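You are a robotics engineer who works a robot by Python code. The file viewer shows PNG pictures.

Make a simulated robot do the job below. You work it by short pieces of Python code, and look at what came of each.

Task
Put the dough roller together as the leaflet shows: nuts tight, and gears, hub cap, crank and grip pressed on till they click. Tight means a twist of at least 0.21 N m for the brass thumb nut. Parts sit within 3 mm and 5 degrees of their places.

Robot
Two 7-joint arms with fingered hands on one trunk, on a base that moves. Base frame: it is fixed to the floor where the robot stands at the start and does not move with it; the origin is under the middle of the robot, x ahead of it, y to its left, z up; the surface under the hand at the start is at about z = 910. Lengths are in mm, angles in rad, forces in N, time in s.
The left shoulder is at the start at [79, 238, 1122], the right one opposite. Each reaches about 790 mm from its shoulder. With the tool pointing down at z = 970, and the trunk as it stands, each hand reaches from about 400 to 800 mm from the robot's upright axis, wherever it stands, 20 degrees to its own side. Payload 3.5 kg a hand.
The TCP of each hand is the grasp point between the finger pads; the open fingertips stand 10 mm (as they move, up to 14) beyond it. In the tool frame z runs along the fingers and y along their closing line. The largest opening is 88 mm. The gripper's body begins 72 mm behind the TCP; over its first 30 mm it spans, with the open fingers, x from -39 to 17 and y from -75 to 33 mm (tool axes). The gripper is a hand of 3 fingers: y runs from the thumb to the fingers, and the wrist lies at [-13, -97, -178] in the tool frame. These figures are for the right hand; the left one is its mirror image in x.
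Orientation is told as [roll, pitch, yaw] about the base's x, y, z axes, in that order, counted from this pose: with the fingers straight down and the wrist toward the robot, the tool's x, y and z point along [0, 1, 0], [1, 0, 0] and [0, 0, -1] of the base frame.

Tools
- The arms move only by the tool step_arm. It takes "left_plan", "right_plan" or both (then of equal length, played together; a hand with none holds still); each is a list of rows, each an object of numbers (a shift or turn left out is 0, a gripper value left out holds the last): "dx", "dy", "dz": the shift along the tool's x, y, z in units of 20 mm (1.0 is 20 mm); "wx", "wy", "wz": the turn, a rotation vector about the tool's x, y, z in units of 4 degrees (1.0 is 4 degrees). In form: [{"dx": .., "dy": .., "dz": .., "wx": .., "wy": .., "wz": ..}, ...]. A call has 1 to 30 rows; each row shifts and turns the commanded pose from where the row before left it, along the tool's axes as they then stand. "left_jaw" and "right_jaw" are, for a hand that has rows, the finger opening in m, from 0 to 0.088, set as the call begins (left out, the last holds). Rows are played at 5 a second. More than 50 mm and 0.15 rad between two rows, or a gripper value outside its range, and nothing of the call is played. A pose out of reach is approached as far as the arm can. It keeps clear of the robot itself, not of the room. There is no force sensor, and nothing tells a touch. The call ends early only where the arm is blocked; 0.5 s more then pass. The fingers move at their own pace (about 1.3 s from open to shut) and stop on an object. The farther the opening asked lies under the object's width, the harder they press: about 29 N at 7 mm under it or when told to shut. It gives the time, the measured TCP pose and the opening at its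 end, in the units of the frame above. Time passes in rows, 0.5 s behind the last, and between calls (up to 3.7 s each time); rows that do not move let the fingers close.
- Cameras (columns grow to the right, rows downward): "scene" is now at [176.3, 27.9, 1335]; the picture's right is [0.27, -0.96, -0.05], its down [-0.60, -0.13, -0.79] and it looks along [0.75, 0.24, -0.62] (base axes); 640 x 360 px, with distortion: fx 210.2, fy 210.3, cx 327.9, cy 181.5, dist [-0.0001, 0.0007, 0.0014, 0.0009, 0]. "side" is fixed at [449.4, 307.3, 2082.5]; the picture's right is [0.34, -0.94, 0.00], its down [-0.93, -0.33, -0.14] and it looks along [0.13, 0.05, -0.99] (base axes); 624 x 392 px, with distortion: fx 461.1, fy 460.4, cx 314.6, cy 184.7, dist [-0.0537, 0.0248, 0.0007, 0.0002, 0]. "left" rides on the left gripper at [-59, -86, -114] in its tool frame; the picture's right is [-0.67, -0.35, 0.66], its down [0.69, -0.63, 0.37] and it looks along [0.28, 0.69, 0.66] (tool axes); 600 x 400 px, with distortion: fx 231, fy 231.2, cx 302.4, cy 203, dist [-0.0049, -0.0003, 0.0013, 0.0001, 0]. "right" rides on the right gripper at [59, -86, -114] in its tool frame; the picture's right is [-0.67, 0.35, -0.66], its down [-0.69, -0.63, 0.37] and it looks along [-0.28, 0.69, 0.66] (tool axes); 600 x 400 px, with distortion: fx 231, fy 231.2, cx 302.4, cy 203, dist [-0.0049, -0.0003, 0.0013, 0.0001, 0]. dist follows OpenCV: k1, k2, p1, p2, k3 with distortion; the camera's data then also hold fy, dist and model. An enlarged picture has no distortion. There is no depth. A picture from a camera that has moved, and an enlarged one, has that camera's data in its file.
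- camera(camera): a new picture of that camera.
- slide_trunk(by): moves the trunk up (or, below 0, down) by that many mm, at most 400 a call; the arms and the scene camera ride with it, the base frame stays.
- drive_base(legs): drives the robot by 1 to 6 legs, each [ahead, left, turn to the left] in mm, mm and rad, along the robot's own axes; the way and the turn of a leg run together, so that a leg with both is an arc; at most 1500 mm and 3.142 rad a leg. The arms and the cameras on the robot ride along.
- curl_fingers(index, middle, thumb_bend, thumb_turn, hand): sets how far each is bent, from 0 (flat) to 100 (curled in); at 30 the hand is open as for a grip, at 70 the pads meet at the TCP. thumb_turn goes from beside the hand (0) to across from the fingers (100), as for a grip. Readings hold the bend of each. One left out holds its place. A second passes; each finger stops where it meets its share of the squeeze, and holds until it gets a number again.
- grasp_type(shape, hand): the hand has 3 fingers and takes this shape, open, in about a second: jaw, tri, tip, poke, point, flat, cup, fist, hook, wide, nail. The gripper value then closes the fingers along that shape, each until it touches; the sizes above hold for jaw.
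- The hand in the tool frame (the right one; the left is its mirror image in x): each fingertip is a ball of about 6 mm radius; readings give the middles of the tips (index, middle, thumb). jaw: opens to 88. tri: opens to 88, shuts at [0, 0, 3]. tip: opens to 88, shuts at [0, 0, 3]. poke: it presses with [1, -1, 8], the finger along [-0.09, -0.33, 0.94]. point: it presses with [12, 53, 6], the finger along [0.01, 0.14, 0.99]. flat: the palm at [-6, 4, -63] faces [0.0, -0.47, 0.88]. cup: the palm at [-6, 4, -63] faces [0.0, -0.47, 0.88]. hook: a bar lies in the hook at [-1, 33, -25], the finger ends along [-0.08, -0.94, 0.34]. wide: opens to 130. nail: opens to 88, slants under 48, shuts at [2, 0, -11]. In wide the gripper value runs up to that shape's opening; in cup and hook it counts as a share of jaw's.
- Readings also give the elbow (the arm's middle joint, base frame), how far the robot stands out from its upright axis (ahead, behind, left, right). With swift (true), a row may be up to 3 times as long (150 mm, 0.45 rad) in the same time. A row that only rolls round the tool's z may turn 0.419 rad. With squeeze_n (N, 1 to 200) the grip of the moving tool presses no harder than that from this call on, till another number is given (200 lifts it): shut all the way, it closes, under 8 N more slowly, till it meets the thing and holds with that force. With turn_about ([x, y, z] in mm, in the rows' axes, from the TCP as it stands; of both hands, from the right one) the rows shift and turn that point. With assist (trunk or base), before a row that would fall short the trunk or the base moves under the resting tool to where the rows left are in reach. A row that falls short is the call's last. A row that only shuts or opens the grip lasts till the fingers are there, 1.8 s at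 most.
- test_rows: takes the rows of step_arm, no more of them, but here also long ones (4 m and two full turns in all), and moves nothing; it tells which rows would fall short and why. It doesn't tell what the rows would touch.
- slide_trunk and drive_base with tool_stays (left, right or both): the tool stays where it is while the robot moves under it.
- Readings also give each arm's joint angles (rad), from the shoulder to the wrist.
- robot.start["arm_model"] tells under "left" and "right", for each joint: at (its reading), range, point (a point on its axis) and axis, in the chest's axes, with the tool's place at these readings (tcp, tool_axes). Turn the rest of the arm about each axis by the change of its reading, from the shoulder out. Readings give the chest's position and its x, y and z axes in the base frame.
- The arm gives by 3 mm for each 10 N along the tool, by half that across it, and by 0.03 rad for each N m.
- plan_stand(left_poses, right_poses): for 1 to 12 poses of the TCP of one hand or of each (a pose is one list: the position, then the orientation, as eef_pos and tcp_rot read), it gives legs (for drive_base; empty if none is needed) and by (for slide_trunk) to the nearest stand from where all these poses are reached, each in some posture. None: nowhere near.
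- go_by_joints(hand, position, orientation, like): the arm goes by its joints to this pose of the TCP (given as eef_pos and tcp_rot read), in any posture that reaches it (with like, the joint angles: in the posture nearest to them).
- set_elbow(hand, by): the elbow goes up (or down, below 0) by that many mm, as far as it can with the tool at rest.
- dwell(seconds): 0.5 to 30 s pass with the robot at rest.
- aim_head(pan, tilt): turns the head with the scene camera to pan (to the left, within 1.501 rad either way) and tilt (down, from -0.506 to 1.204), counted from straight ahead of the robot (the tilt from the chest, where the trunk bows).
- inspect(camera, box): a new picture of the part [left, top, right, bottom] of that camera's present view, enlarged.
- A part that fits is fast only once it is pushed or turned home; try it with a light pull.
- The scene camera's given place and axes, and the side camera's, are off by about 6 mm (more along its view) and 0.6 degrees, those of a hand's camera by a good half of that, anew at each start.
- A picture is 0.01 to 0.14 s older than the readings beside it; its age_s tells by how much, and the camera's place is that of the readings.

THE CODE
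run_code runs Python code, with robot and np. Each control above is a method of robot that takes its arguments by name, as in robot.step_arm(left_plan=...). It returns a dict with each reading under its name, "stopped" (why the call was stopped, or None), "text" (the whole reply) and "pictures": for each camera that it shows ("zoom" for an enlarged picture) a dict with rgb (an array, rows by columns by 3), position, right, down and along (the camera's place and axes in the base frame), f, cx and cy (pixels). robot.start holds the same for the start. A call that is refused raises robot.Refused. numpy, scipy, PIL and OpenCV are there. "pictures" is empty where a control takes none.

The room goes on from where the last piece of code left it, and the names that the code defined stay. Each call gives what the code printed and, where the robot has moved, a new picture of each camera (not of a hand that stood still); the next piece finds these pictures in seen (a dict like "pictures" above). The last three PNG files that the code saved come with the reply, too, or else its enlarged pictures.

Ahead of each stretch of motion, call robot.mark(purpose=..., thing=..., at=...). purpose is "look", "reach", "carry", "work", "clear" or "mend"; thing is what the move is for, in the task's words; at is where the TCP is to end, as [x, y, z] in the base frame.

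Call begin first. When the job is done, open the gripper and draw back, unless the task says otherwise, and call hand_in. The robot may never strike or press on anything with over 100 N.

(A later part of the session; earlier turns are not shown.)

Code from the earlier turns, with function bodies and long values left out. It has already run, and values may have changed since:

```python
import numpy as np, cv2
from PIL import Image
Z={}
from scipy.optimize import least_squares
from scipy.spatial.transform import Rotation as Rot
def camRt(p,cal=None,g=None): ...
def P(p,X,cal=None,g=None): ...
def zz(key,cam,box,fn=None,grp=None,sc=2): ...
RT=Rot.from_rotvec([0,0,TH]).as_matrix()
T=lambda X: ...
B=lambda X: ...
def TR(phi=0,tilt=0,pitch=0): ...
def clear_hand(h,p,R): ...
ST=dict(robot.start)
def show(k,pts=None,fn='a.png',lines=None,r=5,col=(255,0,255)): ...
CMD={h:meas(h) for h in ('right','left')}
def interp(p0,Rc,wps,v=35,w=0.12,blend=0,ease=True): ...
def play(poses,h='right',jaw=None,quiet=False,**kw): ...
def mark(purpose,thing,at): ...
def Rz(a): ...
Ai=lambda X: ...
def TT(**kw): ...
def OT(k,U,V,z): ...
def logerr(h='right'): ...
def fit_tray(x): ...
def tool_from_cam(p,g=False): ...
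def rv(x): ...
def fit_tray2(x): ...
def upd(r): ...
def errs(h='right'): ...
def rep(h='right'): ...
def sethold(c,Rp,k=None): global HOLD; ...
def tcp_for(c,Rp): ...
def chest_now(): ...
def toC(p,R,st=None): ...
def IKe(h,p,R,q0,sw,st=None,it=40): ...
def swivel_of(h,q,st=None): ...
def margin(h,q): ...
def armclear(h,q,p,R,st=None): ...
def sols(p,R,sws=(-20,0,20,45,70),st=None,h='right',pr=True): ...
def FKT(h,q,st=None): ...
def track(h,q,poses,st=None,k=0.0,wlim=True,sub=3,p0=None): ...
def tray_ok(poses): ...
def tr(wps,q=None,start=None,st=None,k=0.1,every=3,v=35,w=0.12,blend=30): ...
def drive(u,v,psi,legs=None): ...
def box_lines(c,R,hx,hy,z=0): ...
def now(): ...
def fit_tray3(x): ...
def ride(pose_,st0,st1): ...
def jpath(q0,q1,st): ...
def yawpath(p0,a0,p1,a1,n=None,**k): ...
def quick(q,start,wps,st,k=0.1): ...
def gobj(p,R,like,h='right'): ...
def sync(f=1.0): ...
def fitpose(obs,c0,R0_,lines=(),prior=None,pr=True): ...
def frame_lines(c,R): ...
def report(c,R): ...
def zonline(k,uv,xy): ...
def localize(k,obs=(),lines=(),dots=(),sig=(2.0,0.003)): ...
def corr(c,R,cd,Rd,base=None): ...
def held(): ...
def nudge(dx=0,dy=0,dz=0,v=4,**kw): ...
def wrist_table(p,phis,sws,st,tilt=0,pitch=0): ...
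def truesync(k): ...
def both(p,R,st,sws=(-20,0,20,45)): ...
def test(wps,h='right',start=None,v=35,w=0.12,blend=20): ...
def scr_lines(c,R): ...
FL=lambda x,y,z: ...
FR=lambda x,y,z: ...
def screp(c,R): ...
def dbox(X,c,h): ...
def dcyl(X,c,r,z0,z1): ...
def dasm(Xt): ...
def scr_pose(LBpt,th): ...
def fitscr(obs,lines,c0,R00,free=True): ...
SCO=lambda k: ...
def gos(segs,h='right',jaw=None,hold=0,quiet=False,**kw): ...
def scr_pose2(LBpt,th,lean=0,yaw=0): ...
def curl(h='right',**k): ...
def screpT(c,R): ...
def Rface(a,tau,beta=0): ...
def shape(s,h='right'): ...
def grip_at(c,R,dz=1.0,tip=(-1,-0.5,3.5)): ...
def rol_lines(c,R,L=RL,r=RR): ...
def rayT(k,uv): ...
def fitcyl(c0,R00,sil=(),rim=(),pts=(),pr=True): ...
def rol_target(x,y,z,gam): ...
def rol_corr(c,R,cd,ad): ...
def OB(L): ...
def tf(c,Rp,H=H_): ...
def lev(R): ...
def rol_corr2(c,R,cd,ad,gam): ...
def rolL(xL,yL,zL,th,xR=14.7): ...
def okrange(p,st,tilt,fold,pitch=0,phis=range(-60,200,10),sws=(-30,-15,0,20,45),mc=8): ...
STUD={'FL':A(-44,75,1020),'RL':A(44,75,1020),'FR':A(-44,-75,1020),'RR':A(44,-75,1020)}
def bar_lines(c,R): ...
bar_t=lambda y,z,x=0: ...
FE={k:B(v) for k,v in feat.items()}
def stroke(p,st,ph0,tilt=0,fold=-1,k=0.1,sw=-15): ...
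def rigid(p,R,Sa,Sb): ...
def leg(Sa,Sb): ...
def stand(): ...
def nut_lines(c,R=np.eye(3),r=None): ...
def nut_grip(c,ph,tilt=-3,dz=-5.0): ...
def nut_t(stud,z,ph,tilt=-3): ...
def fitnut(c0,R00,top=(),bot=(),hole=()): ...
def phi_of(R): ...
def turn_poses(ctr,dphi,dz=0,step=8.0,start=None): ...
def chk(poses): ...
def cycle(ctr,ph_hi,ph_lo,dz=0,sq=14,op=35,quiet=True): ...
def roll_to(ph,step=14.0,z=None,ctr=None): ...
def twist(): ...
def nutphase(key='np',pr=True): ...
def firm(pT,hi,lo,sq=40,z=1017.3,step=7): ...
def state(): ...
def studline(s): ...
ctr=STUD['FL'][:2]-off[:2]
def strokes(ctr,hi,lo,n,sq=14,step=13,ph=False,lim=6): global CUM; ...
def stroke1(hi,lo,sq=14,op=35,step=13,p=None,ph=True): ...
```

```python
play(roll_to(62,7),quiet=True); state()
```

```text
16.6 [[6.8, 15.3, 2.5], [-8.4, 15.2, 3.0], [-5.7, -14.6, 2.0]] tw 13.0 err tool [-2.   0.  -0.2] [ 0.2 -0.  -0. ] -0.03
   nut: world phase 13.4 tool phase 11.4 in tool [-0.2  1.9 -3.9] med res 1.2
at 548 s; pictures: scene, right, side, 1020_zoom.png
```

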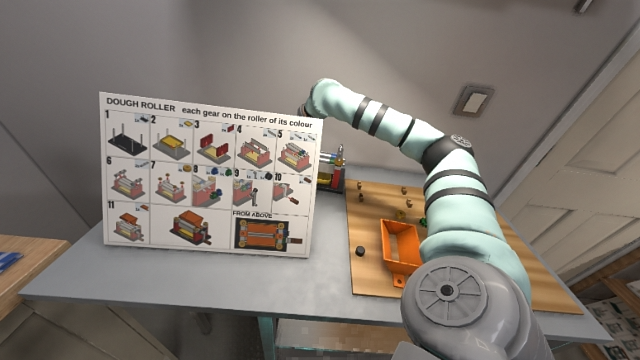

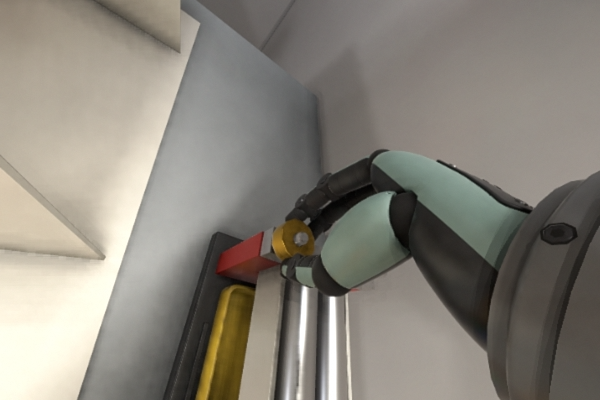

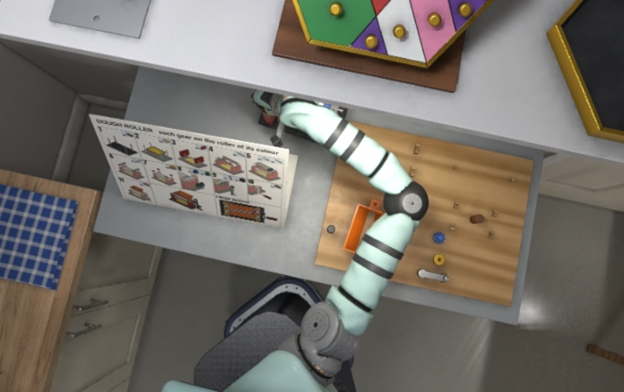

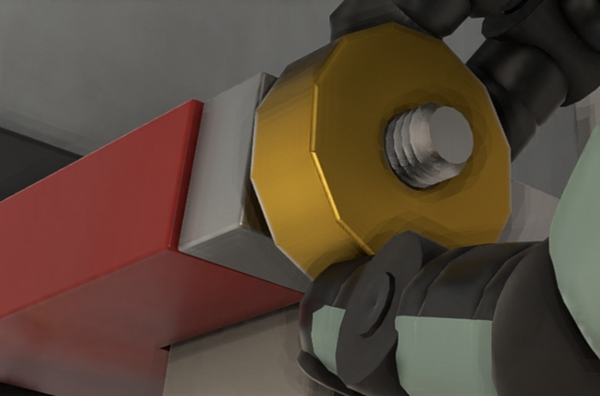

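```python
firm(ctr,118,78,z=1017.6); state()
```

```text
20.0 [[5.1, 17.5, 2.6], [-9.1, 16.0, 2.9], [0.0, -15.8, 1.9]] 0.0 yaw err -0.53 -0.34
   nut: world phase 11.0 tool phase 13.6 in tool [-0.7  2.7 -3.7] med res 1.5
15.5 [[10.4, 14.2, 3.2], [-11.7, 15.7, 3.5], [-5.9, -14.0, 1.0]] 14.1 yaw err -0.32 -0.27
   nut: world phase 0.1 tool phase 12.4 in tool [-1.8  3.8 -3.9] med res 1.4
15.5 [[10.4, 14.2, 3.2], [-11.7, 15.7, 3.5], [-5.9, -14.0, 1.0]] tw 14.1 err tool [ 1.1 -1.5 -0.4] [ 0.4  0.1 -0.3] -0.27
   nut: world phase 29.7 tool phase 12.0 in tool [-1.8  3.8 -3.9] med res 1.5
at 553 s; pictures: scene, right, side, 1025_zoom.png, 1028_zoom.png, 1029_zoom.png
```

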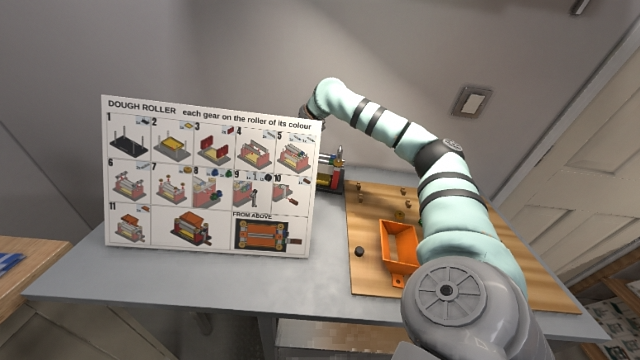

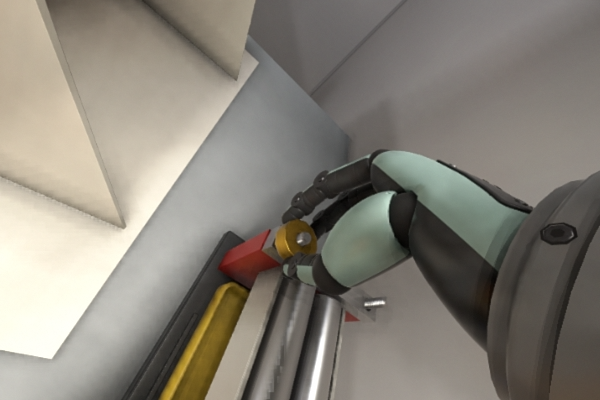

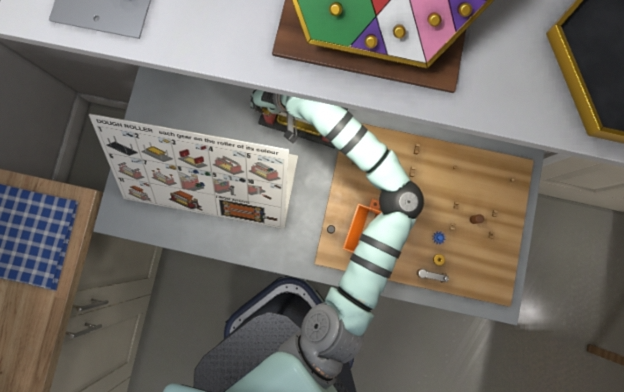

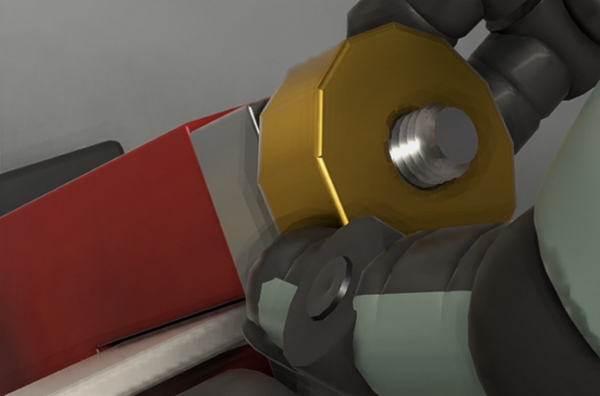

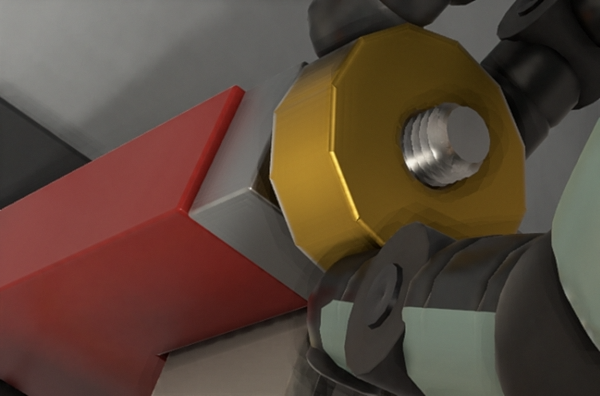

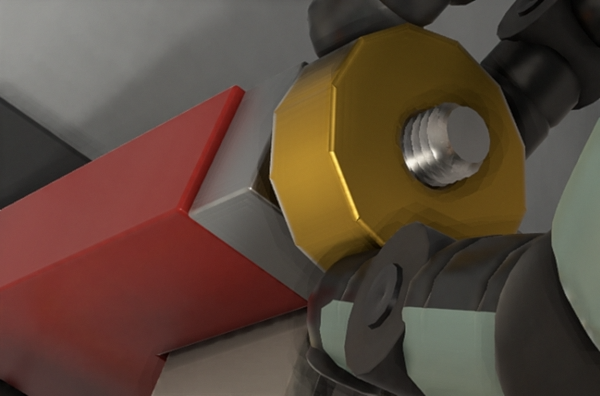

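```python
import cv2
def grab(pts,hw=30):
    out=[]
    for (u,v,z) in pts:
        u0=int(np.clip(u-hw*1.5,0,600-3*hw)); v0=int(np.clip(v-hw,0,400-2*hw))
        p=robot.inspect(camera='right',box=[u0,v0,u0+3*hw,v0+2*hw])['pictures']['zoom']; out.append(p)
    return out
full=robot.camera(camera='right')['pictures']['right']
print({k:(v if not hasattr(v,'shape') or v.size<10 else v.shape) for k,v in full.items()})
LM=[(257,62,912),(50,358,912),(238,78,912),(123,227,912),(230,231,927.6),(350,135,910),(312,93,910),(383,303,1027.6),(270,230,997.6),(220,265,927.6)]
GA=grab(LM)
print({k:(v if not hasattr(v,'shape') or v.size<10 else v.shape) for k,v in GA[0].items()})
Image.fromarray(np.vstack([np.hstack([cv2.resize(g['rgb'],(300,200)) for g in GA[i:i+4]]+[np.zeros((200,300,3),np.uint8)]*(4-len(GA[i:i+4]))) for i in (0,4,8)])).save('a.png')
```

```text
{'position': array([ 650.1,  445.2, 1131.7]), 'right': array([0.7, 0.3, 0.7]), 'down': array([ 0.6, -0.7, -0.4]), 'along': array([ 0.3,  0.7, -0.7]), 'f': 231.0, 'cx': 302.4, 'cy': 203.0, 'fy': 231.2, 'dist': array([-0., -0.,  0.,  0.,  0.]), 'model': 'radial', 'age_s': 0.018, 'rgb': (400, 600, 3)}
{'position': array([ 650.1,  445.2, 1131.7]), 'right': array([0.7, 0.3, 0.7]), 'down': array([ 0.6, -0.7, -0.4]), 'along': array([ 0.3,  0.7, -0.7]), 'f': 1503.4, 'cx': 596.9, 'cy': 1119.3, 'age_s': 0.018, 'rgb': (396, 600, 3)}
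at 553 s; pictures: a.png
```

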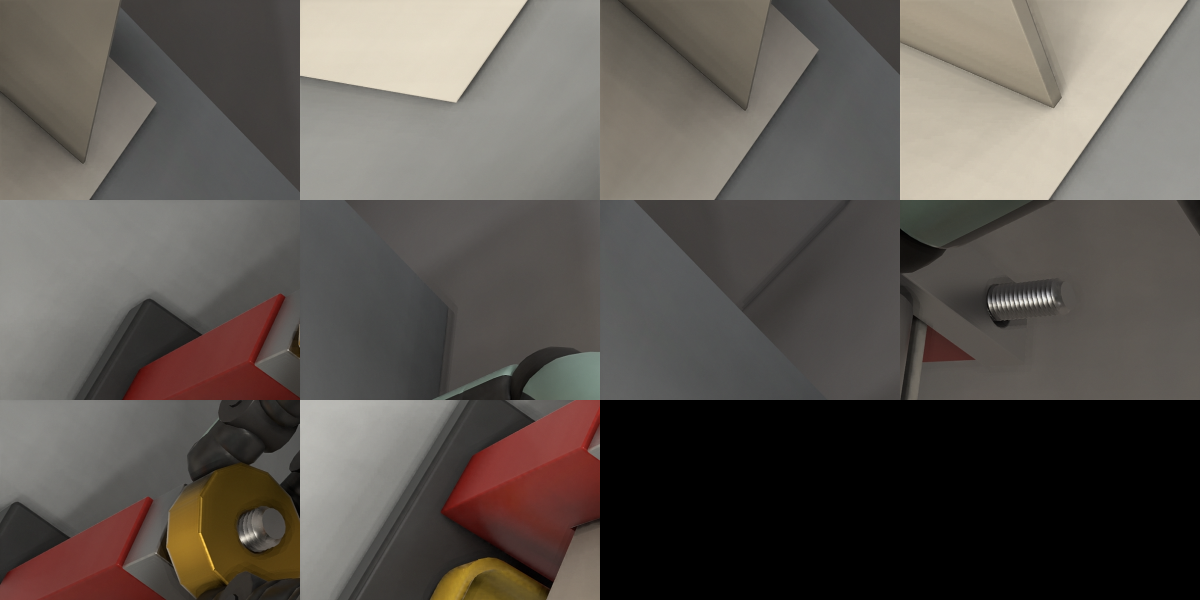

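```python
def delta(GA,GB,LM,w=45,pr=True):
    X=[];UV=[];PB=[]
    for a,b,(u,v,z) in zip(GA,GB,LM):
        if z is None: continue
        ga=cv2.cvtColor(a['rgb'],cv2.COLOR_RGB2GRAY).astype(np.float32); gb=cv2.cvtColor(b['rgb'],cv2.COLOR_RGB2GRAY).astype(np.float32)
        x0=(u-302.4)/231*a['f']+a['cx']; y0=(v-203)/231*a['f']+a['cy']; xi,yi=int(round(x0)),int(round(y0))
        xi=int(np.clip(xi,w,599-w)); yi=int(np.clip(yi,w,395-w))
        m=cv2.matchTemplate(gb,ga[yi-w:yi+w+1,xi-w:xi+w+1],cv2.TM_CCOEFF_NORMED); j,i=np.unravel_index(m.argmax(),m.shape)
        sx=(m[j,i-1]-m[j,i+1])/(2*(m[j,i-1]-2*m[j,i]+m[j,i+1])) if 0<i<m.shape[1]-1 else 0; sy=(m[j-1,i]-m[j+1,i])/(2*(m[j-1,i]-2*m[j,i]+m[j+1,i])) if 0<j<m.shape[0]-1 else 0
        d=np.array([i+sx+w-xi,j+sy+w-yi]); pa=dict(a,cam='right',sc=1)
        R,t=camRt(dict(GA[0],cam='right')); ray=R@np.array([(x0-a['cx'])/a['f'],(y0-a['cy'])/a['f'],1]); Xb=t+ray*(z-t[2])/ray[2]
        X.append(Xb); UV.append([(x0+d[0]-b['cx'])/b['f'],(y0+d[1]-b['cy'])/b['f']])
    X=np.array(X);UV=np.array(UV); pt,Rt=tool_from_cam(dict(GA[0],cam='right')); c=B(pt)
    def f(x):
        D=Rot.from_rotvec(np.radians(x[3:])).as_matrix(); R2=D@R; t2=c+x[:3]+D@(t-c); q=(X-t2)@R2; return ((q[:,:2]/q[:,2:]-UV)*1500).ravel()
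    s=least_squares(f,np.zeros(6),loss='soft_l1'); sd=np.sqrt(np.diag(np.linalg.inv(s.jac.T@s.jac)))
    if pr: print('shift(tool)',(Rt.T@RT.T@s.x[:3]).round(2).tolist(),'rot(tool)',(Rt.T@RT.T@s.x[3:]).round(2).tolist(),'yaw',round(s.x[5],3),'sd',sd.round(2).tolist(),'res',s.fun.round(1).tolist())
    return s.x
play([CMD['right']]*2,jaw=35,quiet=True)
GB=grab(LM); delta(GA,GB,LM); state()
```

```text
shift(tool) [-1.59, 0.74, -0.26] rot(tool) [0.09, -0.04, 0.33] yaw -0.332 sd [0.11, 0.07, 0.1, 0.03, 0.06, 0.02] res [0.1, 0.3, -0.1, -0.1, 0.3, -0.1, 0.2, -0.3, -0.3, 0.2, 0.3, 0.5, -1.0, -1.3, 0.2, -0.2, -0.1, 0.2, 0.1, 0.4]
36.1 [[6.2, 23.6, 2.4], [-9.7, 23.7, 2.9], [-1.1, -24.8, 2.0]] tw 1.6 err tool [ 0.  -0.7  1.2] [ 0.2  0.1 -0.8] -0.56
   nut: world phase 28.4 tool phase 11.2 in tool [-0.2  3.  -3.9] med res 1.5
at 554 s; pictures: scene, right, side, 1051_zoom.png, 1052_zoom.png, 1054_zoom.png
```

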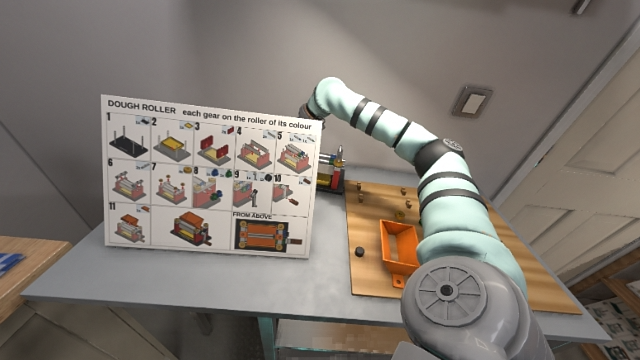

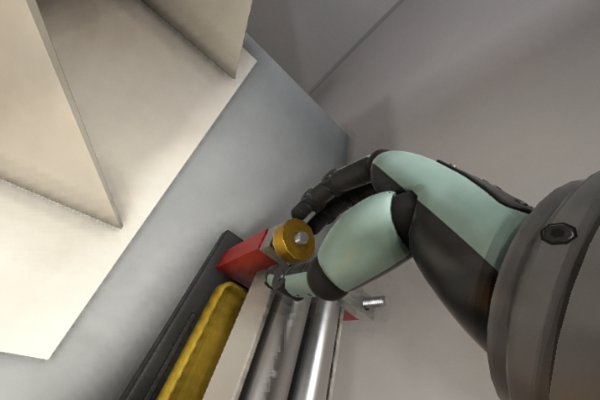

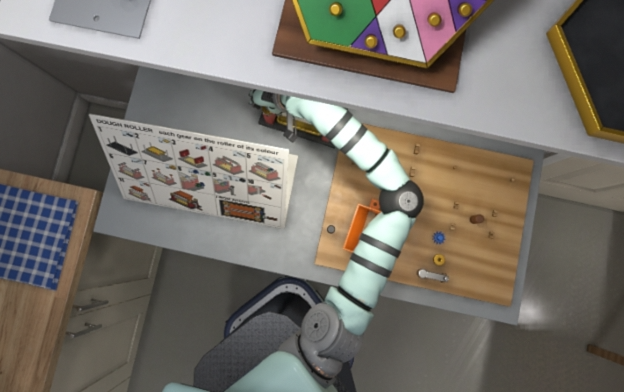

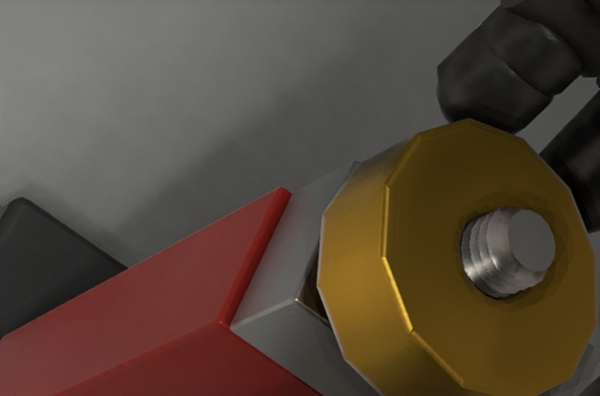

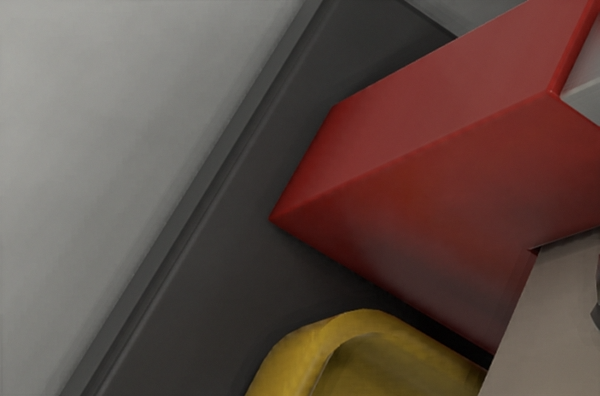

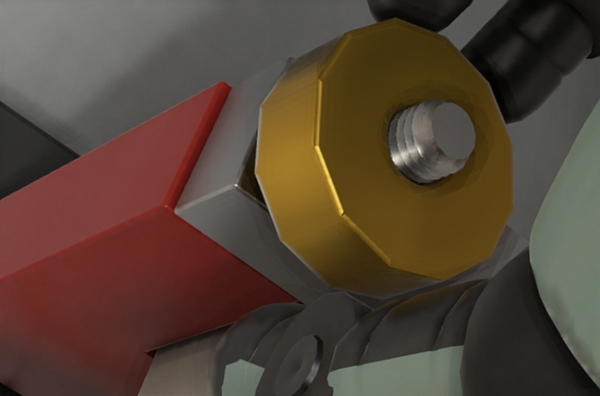

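```python
def lean_pose(ctr,ph,tilt,zc=1018.0):
    "pose with the thumb's tip at height zc and the nut's axis through the middle of the pinch"
    R=TR(ph,tilt); g=np.array([-1.0,0,2.5]); p=np.array([ctr[0],ctr[1],0.])-R@g; p[2]=zc-(R@np.array([0,0,2.0]))[2]; return p,R
q0=np.array(ST['right_joint angles'])
for s in ('FL','RL','FR','RR'):
  for tilt in (-30,30):
    out=[]
    for ph in range(-20,181,10):
        p,R=lean_pose(STUD[s],ph,tilt)
        c_=clear_hand('right',p,R)
        if c_<5: out.append(f'{ph}:x'); continue
        ps=interp(*CMD['right'],[(p,R)],v=30,w=0.15); Q,E=track('right',q0,ps,k=0.1)
        out.append(f"{ph}:{round(armclear('right',Q[-1],p,R))}"+('' if E.max()<0.02 else '!'))
    print(s,tilt,' '.join(out))
```

```text
FL -30 -20:-27 -10:x 0:x 10:x 20:x 30:x 40:x 50:x 60:x 70:x 80:x 90:x 100:10 110:32 120:54 130:75 140:70 150:49 160:30 170:12 180:x
FL 30 -20:x -10:x 0:x 10:x 20:18 30:25 40:34 50:46 60:55 70:32 80:11 90:x 100:x 110:x 120:x 130:x 140:x 150:x 160:x 170:x 180:x
RL -30 -20:-41! -10:-42 0:-31 10:-21 20:-14 30:-7 40:1 50:12 60:23 70:39 80:52 90:56 100:52 110:44 120:27 130:x 140:x 150:x 160:x 170:x 180:x
RL 30 -20:22 -10:18 0:15 10:8 20:x 30:x 40:x 50:x 60:x 70:x 80:x 90:x 100:x 110:x 120:x 130:x 140:x 150:x 160:x 170:x 180:x
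FR -30 -20:x -10:x 0:x 10:x 20:x 30:x 40:11 50:34 60:49 70:63 80:78 90:89 100:92 110:93 120:96 130:99 140:86 150:65 160:45! 170:28! 180:12!
FR 30 -20:19 -10:33 0:50 10:66 20:83 30:98 40:93 50:89 60:71 70:48 80:27 90:9! 100:x 110:x 120:x 130:x 140:x 150:x 160:x 170:x 180:12!
RR -30 -20:23 -10:27 0:31 10:31 20:27 30:32 40:46 50:53 60:58 70:63 80:68 90:72 100:67 110:60 120:42 130:21 140:x 150:x 160:x 170:x 180:x
RR 30 -20:38 -10:34 0:31 10:24 20:17 30:11 40:6 50:x 60:x 70:x 80:x 90:x 100:x 110:x 120:x 130:x 140:x 150:x 160:x 170:x 180:x
at 554 s; pictures: none, as the robot has not moved
```

```python
def lean_to(ctr,ph,tilt,zc=1018.0,up=1.5,jaw=36):
    p,R=CMD['right']; cur=phi_of(R); t0=np.degrees(np.arcsin(np.clip(-R[2,0],-1,1)))
    t0=t0 if np.abs(TR(cur,t0)-R).max()<np.abs(TR(cur,-t0)-R).max() else -t0
    n=int(np.ceil(np.hypot(ph-cur,tilt-t0)/7.8))+1; wt=np.ones(n); wt[0]=wt[-1]=0.5; s=np.cumsum(wt)/wt.sum()
    if abs(tilt-t0)<0.1: pass
    d0=p-lean_pose(ctr,cur,t0,zc)[0]
    return [(lean_pose(ctr,cur+(ph-cur)*t,t0+(tilt-t0)*t,zc)[0]+d0*(1-t)+[0,0,up*np.sin(np.pi*t)],TR(cur+(ph-cur)*t,t0+(tilt-t0)*t)) for t in s]
def lean_turn(ctr,lo,step=6):
    return turn_poses(ctr,lo-phi_of(CMD['right'][1]),step=step)
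print(Ai(*T(FE['Lfi'])) if False else Ai(T(FE['Lfi'])))
ps=lean_to(ctr,145,-30); chk(ps)
play(ps,jaw=36,quiet=True)
state()
```

```text
[-56.2  66.3 997.6]
every row is in reach | clr 31 e 0.0 [0.89, 1.26, -0.22, 1.23, 2.49, -1.83, -1.16]
36.5 [[4.8, 24.0, 2.4], [-9.7, 23.7, 2.9], [0.1, -24.1, 3.3]] tw -0.7 err tool [ 0.9 -1.5 -1.4] [-0.1  0.2 -0.3] -0.41
   nut: world phase 25.6 tool phase 1.0 in tool [-4.1  2.4  0.9] med res 1.9
at 557 s; pictures: scene, right, side, 1059_zoom.png
```

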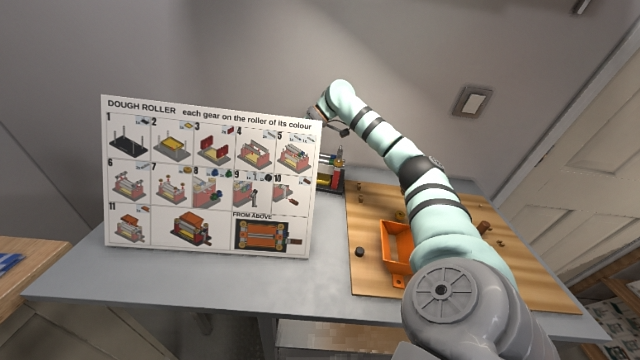

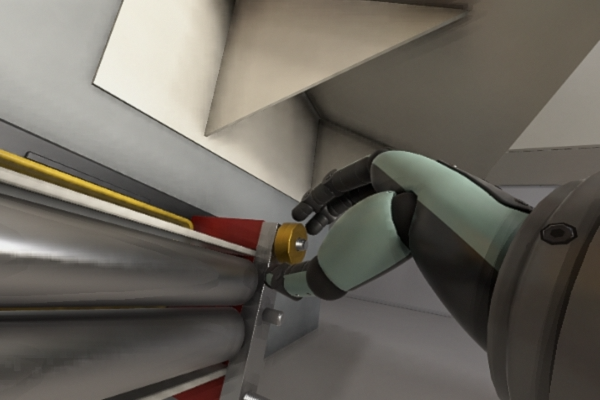

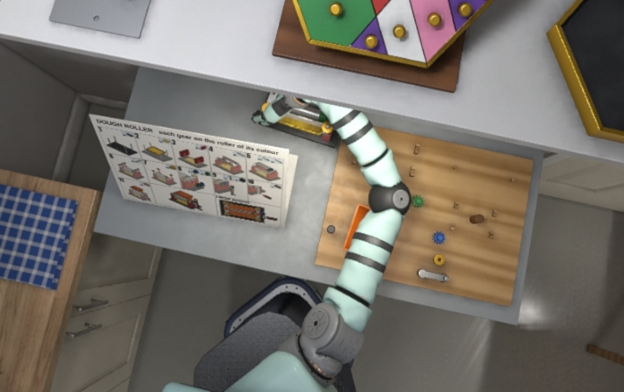

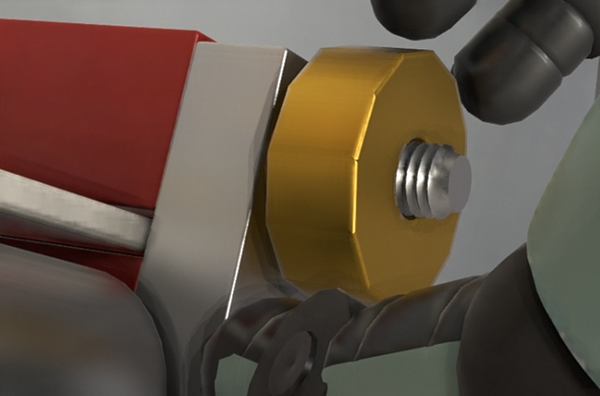

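```python
p,R=CMD['right']
play([(p-[0,0,0.8],R)]*3,jaw=0,squeeze_n=40,quiet=True); state()
ps=lean_turn(ctr,113,6); chk(ps); play(ps,quiet=True); state()
```

```text
21.1 [[4.9, 16.6, 3.3], [-10.0, 17.3, 3.2], [0.8, -16.5, 2.1]] tw -2.3 err tool [ 0.9 -1.2 -2.7] [-0.3  0.3 -0.4] -0.41
   nut: world phase 25.4 tool phase 0.8 in tool [-6.6  5.4  4.6] med res 13.5
every row is in reach | clr 38 e 0.0 [0.7, 1.41, -0.21, 1.6, 2.02, -1.27, -0.68]
17.8 [[8.8, 11.8, 1.7], [-10.0, 17.3, 3.2], [2.1, -13.4, 1.9]] tw -1.4 err tool [ 1.7 -1.1 -2.7] [0.3 0.1 0.1] 0.02
   nut: world phase 21.9 tool phase 28.9 in tool [-24.6  35.5  39.3] med res 39.9
at 560 s; pictures: scene, right, side, 1063_zoom.png, 1067_zoom.png
```

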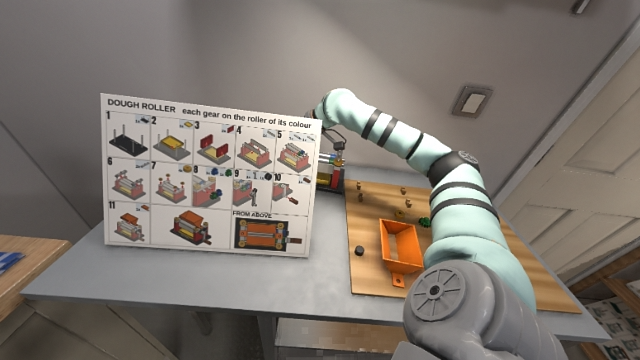

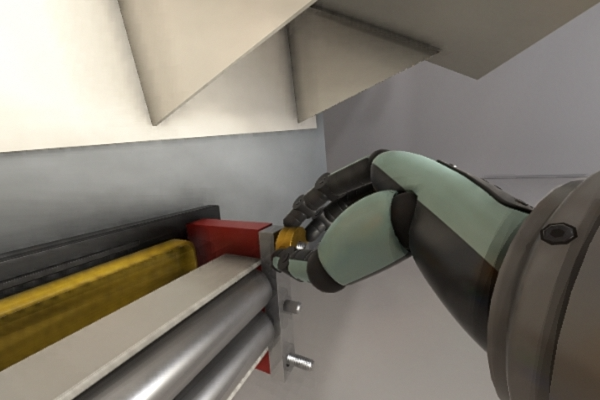

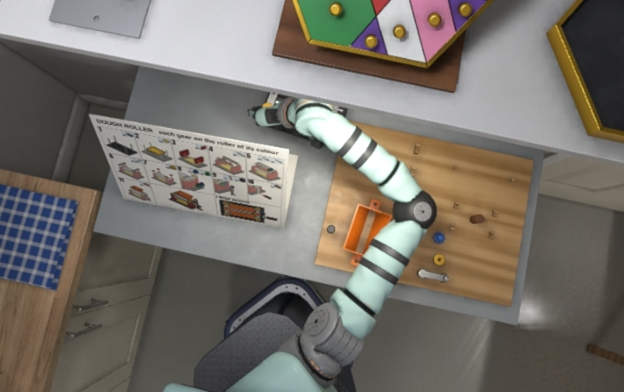

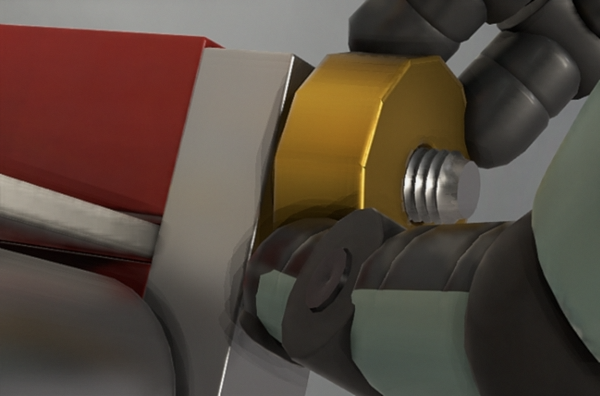

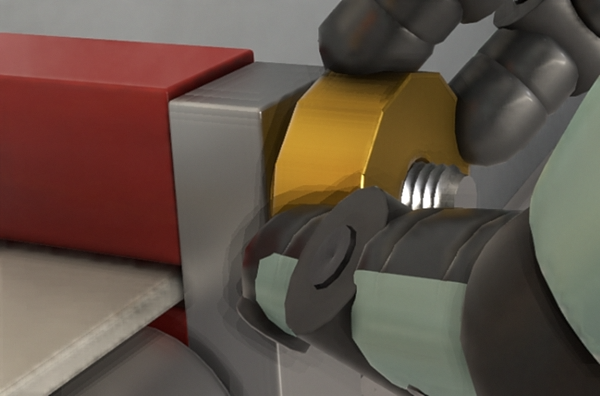

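```python
zz('n1','right',[255,218,315,258]); show('n1',None,'a.png')
ps=lean_turn(ctr,104,5); chk(ps); play(ps,quiet=True); print(ST['right_fingertips'],errs())
zz('n2','right',[255,218,315,258]); show('n2',None,'b.png')
```

```text
every row is in reach | clr 18 e 0.0 [0.75, 1.51, -0.36, 1.68, 1.9, -1.12, -0.48]
[[4.2, 6.8, 1.6], [-9.8, 9.5, 1.7], [11.2, 11.1, -7.0]] (array([-5. ,  5.4,  3.6]), array([ 0.6, -0.2, -0.1]))
at 562 s; pictures: scene, right, left, side, a.png, b.png
```

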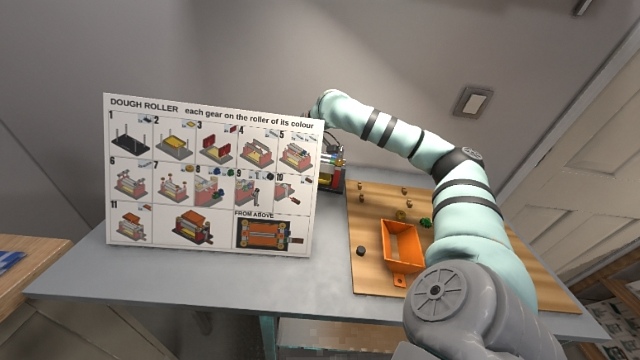

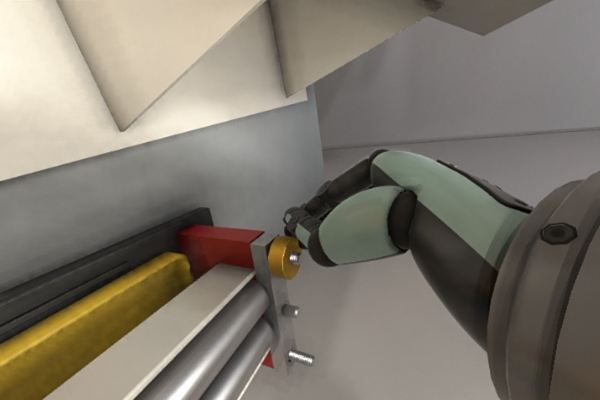

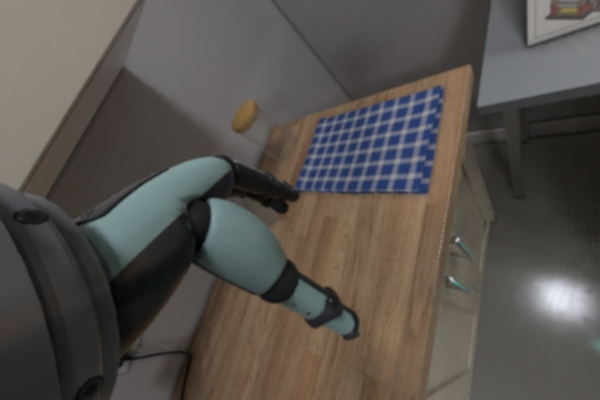

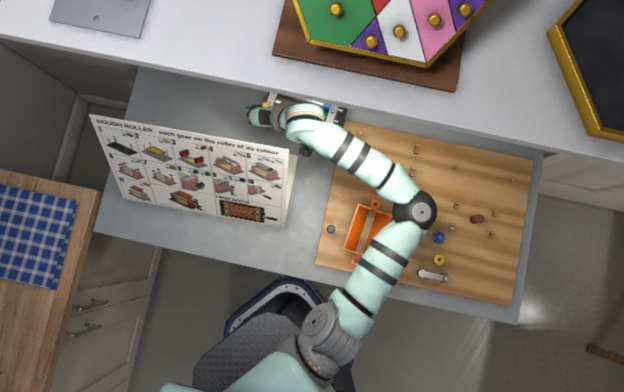

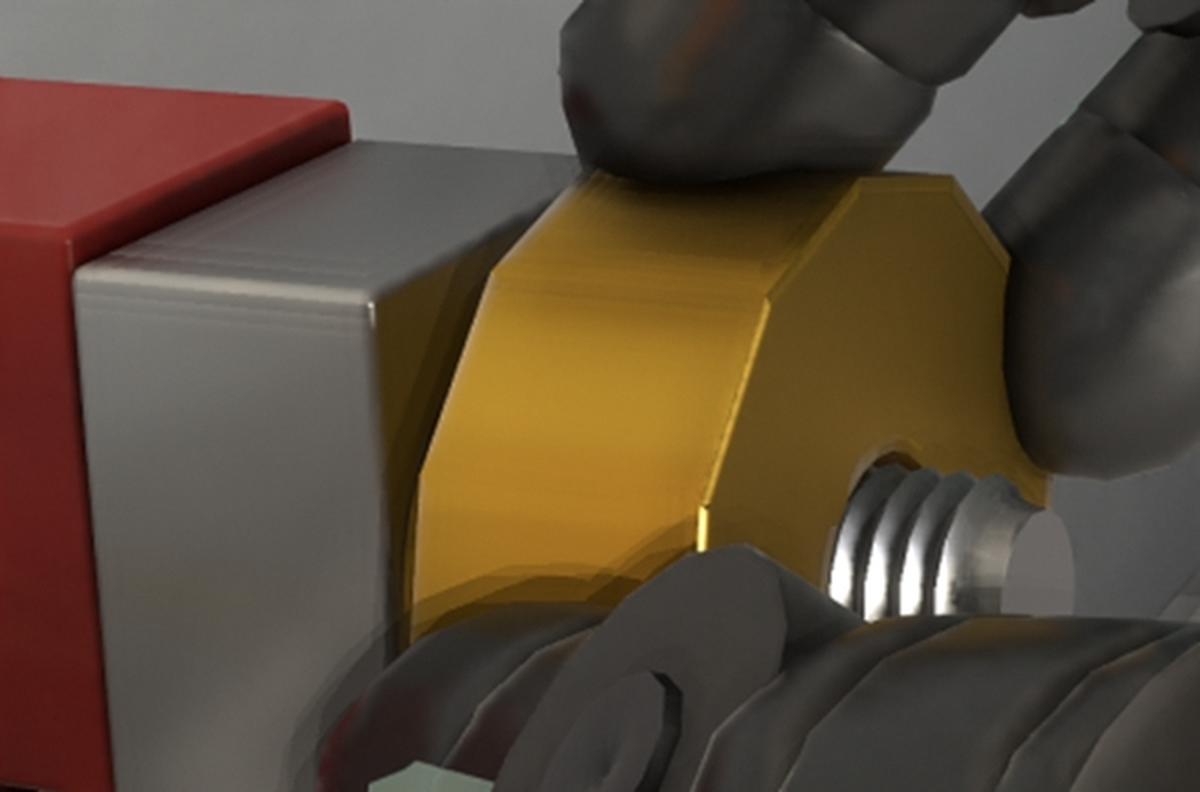

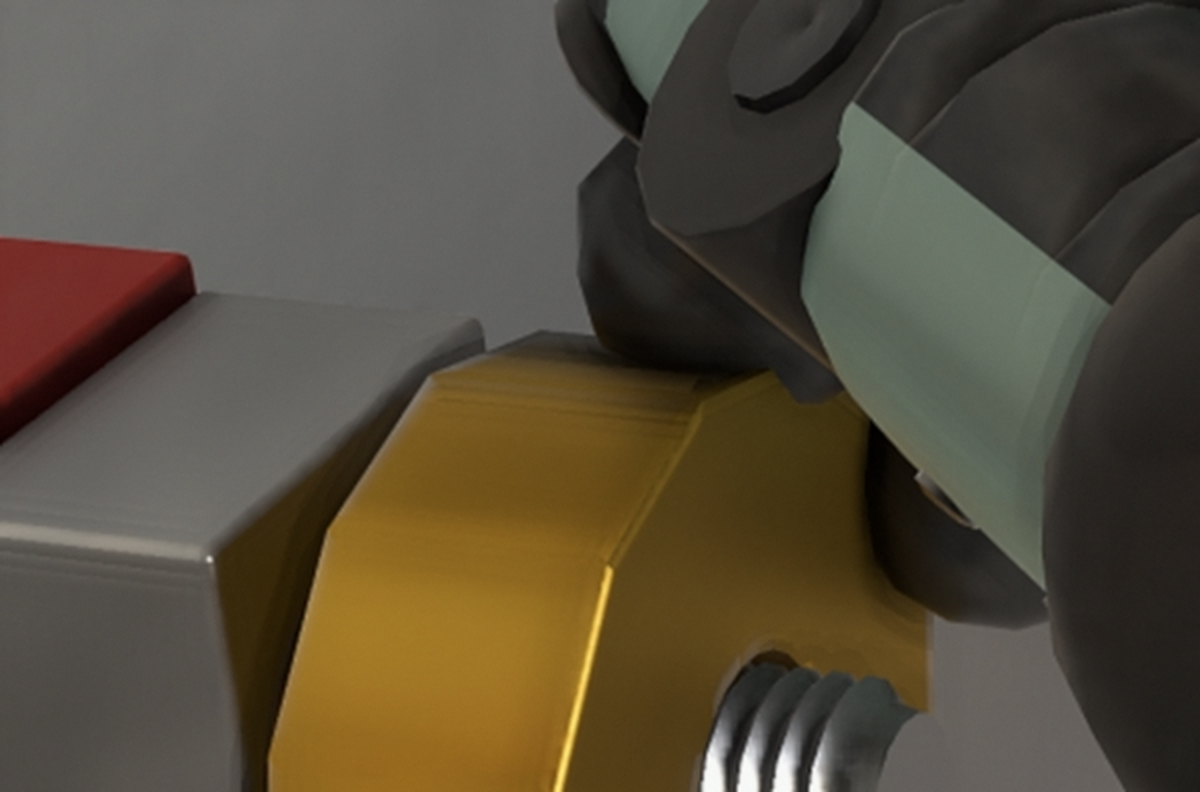

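```python
p,R=CMD['right']; p2=p+R[:,1]*3+[0,0,20]; R2=Rz(8)@R
mark('mend','brass nut (front left)',p2)
play([(p+R[:,1]*6+[0,0,4],R),(p+R[:,1]*6+[0,0,12],Rz(4)@R),(p2,R2)],squeeze_n=5,quiet=True)
play([CMD['right']]*2,jaw=38)
print(ST['right_fingertips'],stand())
zz('h','right',[150,180,450,400]); show('h',FE,'a.png')
zz('g2','right',[235,220,310,270]); show('g2',FE,'b.png')
zz('s','side',[250,80,360,150]); show('s',FE,'c.png')
```

```text
t=564.4 right cmd [ 775.7  434.8 1038.9] err [ 0.5 -2.5 -1.2] [0.02, -0.11, -0.47] eeferr [ 0.3 -3.1 -0.1] w 35.4 elb [ 599.   67. 1135.] q [0.77, 1.53, -0.32, 1.63, 2.08, -1.2, -0.66] 
[[5.0, 25.1, 3.7], [-8.9, 24.9, 2.5], [0.1, -25.0, 3.4]] [ 87.6 273.5  49.7]
at 564 s; pictures: scene, right, side, a.png, b.png, c.png
```

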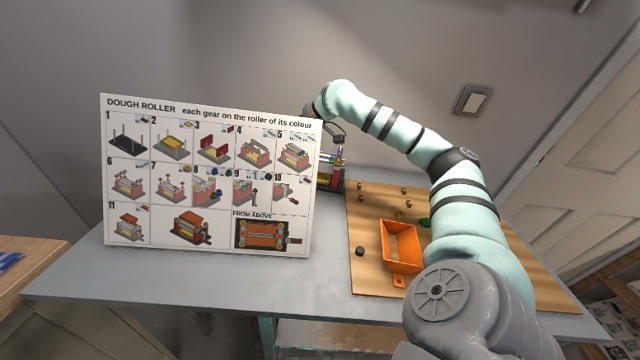

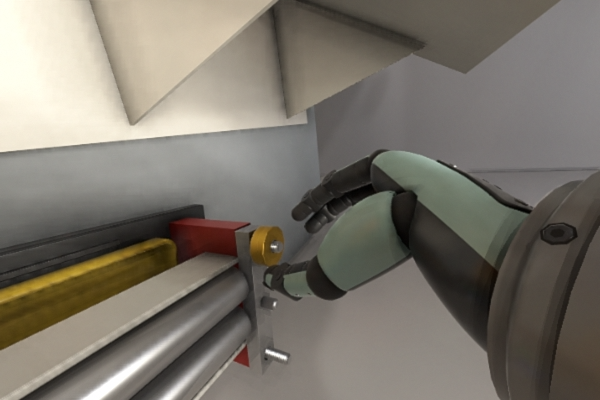

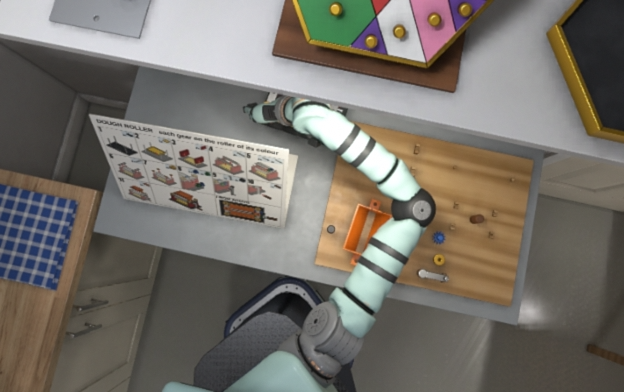

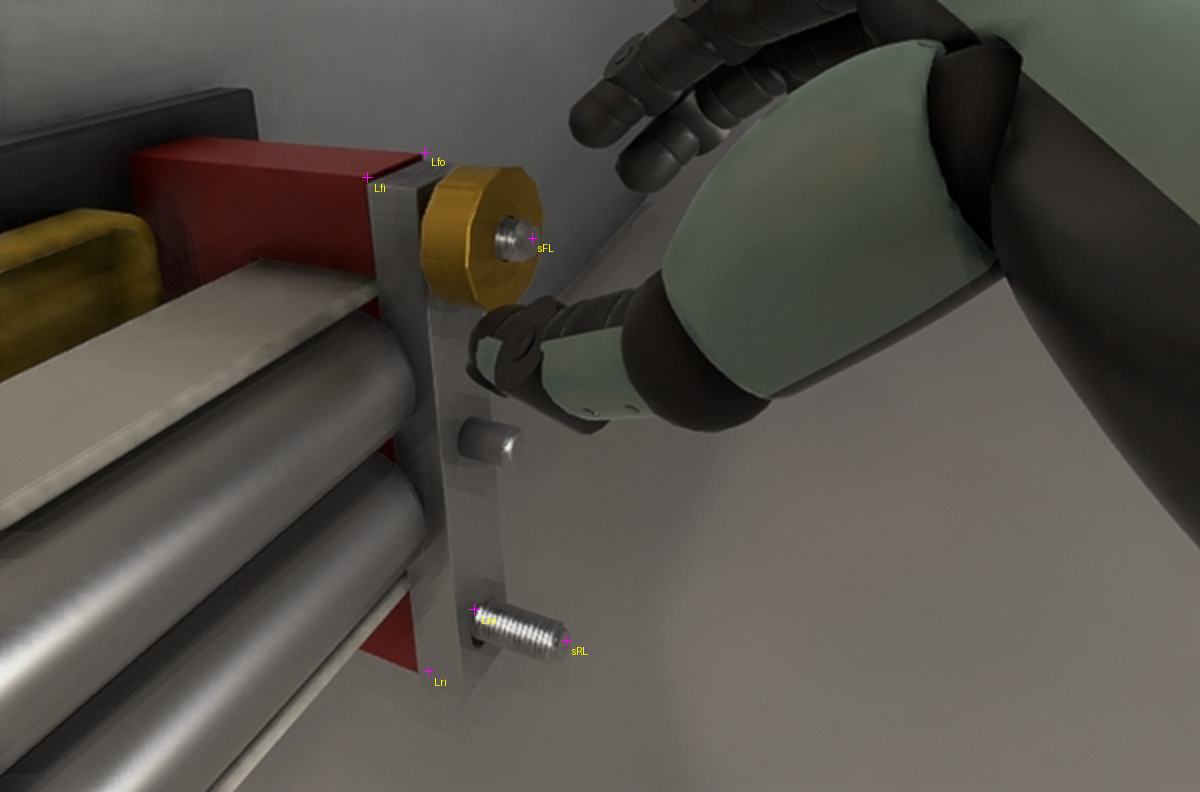

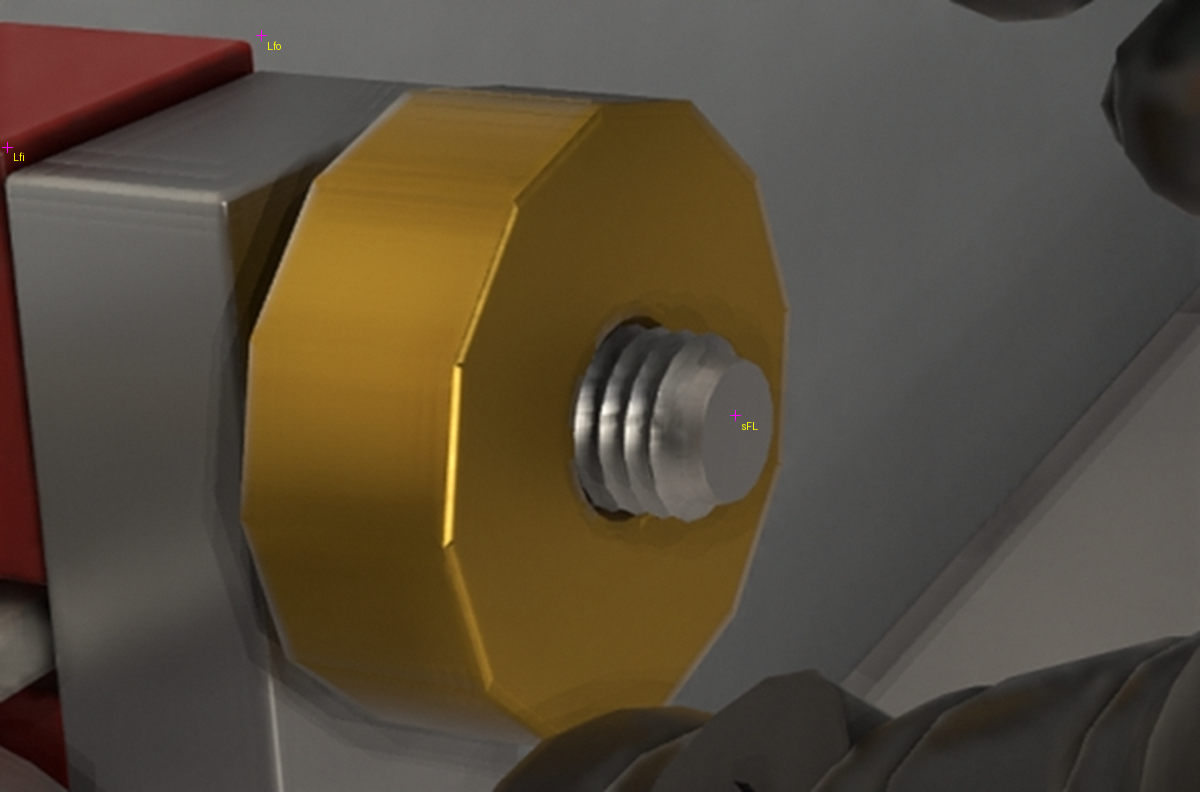

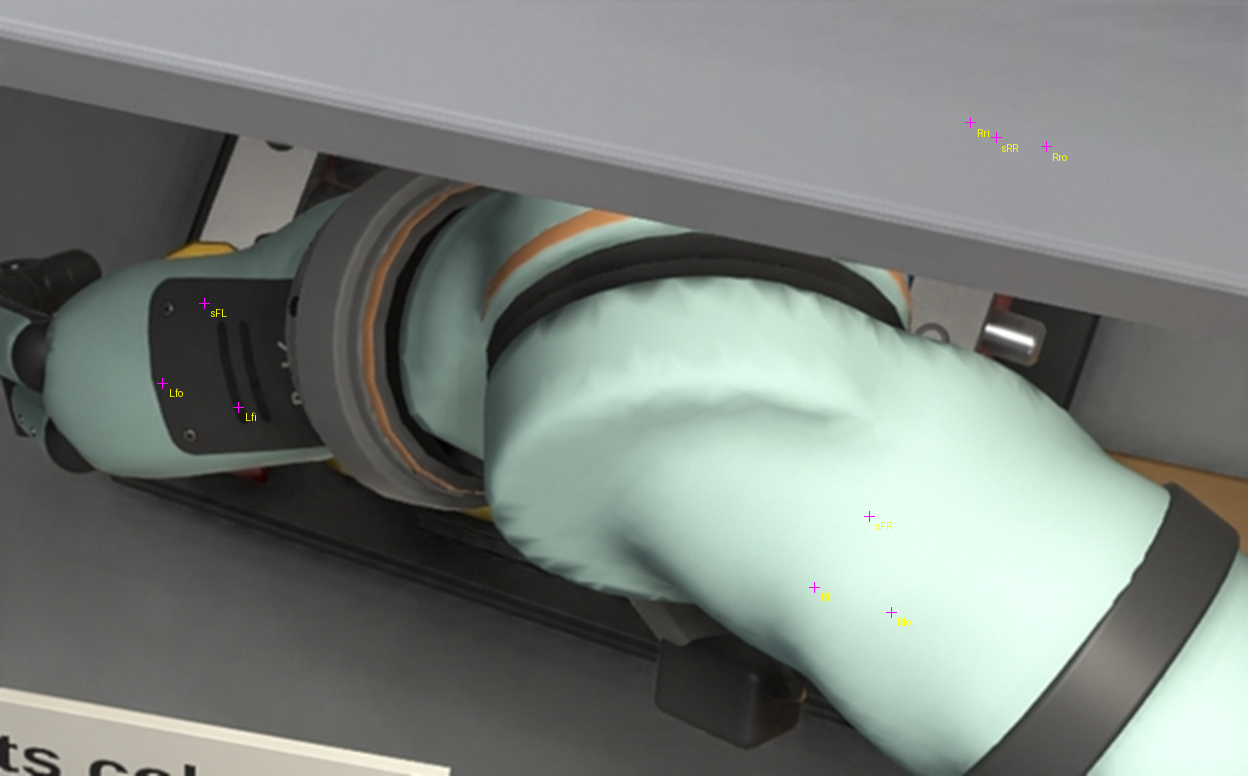

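```python
def vphase(k,verts,s,z=1022.1,bot=()):
    c0=np.r_[STUD[s][:2],z]; a0=[np.degrees(np.arctan2(*(OT(k,u,v,z)-c0)[1::-1])) for u,v in verts]; b0=[np.degrees(np.arctan2(*(OT(k,u,v,z-10.3)-c0)[1::-1])) for u,v in bot]
    best=None
    for p0_ in range(0,30,5):
        ks=np.round((np.array(a0)-p0_)/30); kb=np.round((np.array(b0)-p0_)/30)
        def f(x):
            r=[]
            for L,K,dz in ((verts,ks,0),(bot,kb,-10.3)):
                for (u,v),k_ in zip(L,K):
                    a=np.radians(x[3]+30*k_); r+=list(P(Z[k],B(x[:3]+[13.75*np.cos(a),13.75*np.sin(a),dz]))-(u,v))
            return np.r_[r,(x[:3]-c0)/1.0]
        s_=least_squares(f,np.r_[c0,p0_])
        if best is None or s_.cost<best.cost: best=s_
    print(k,'phase',round(best.x[3]%30,1),'c',best.x[:3]-c0,'rms',np.sqrt(np.mean(best.fun**2)).round(1)); return best.x[3]%30
vphase('g2',[(600,105),(516,205),(460,364),(449,545),(492,683),(693,101),(756,180),(788,305),(781,463),(736,612)],'FL',bot=[(408,92),(314,184),(251,340),(242,520),(288,660)])
vphase('n1',[(860,180),(768,300),(705,507),(951,177),(1008,262)],'FL',bot=[(495,272),(422,472)])
vphase('n2',[(772,372),(700,408),(609,568)],'FL',bot=[(540,333),(430,377),(329,528),(268,765)])
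```

```text
g2 phase 24.3 c [0.9 0.3 0.1] rms 2.8
n1 phase 25.8 c [-0.1  2.8 -0.9] rms 3.3
n2 phase 25.0 c [ 3.6  4.4 -1.6] rms 7.9
at 564 s; pictures: none, as the robot has not moved
```

```python
def rect(p,c,half=9,n=396,gain=True):
    g=np.linspace(-half,half,n); U,V=np.meshgrid(-g,-g,indexing='ij'); X=np.c_[c[0]+U.ravel(),c[1]+V.ravel(),np.full(U.size,c[2])]
    Xb=np.array([B(x) for x in X[[0,1,n]]]); Xall=Xb[0]+np.outer(np.tile(np.arange(n),n),Xb[1]-Xb[0])+np.outer(np.repeat(np.arange(n),n),Xb[2]-Xb[0])
    uv=P(dict(p,sc=1),Xall).astype(np.float32); im=cv2.remap(p['rgb'],uv[:,0].reshape(n,n),uv[:,1].reshape(n,n),cv2.INTER_CUBIC)
    r=im[...,0].astype(float); m=np.median(r[(im[...,0]>1.5*im[...,2])]); return np.clip(128+(r-m)/m*350,0,255).astype(np.uint8)
zz('t','right',[262,232,292,258])
c0=np.r_[STUD['FL'][:2],1022.1]
ims=[rect(dict(GA[8],cam='right'),c0),rect(dict(GB[8],cam='right'),c0),rect(Z['t'],c0+[0.9,0.3,0.1])]
Image.fromarray(np.hstack(ims)).save('a.png')
```

```text
at 564 s; pictures: a.png
```

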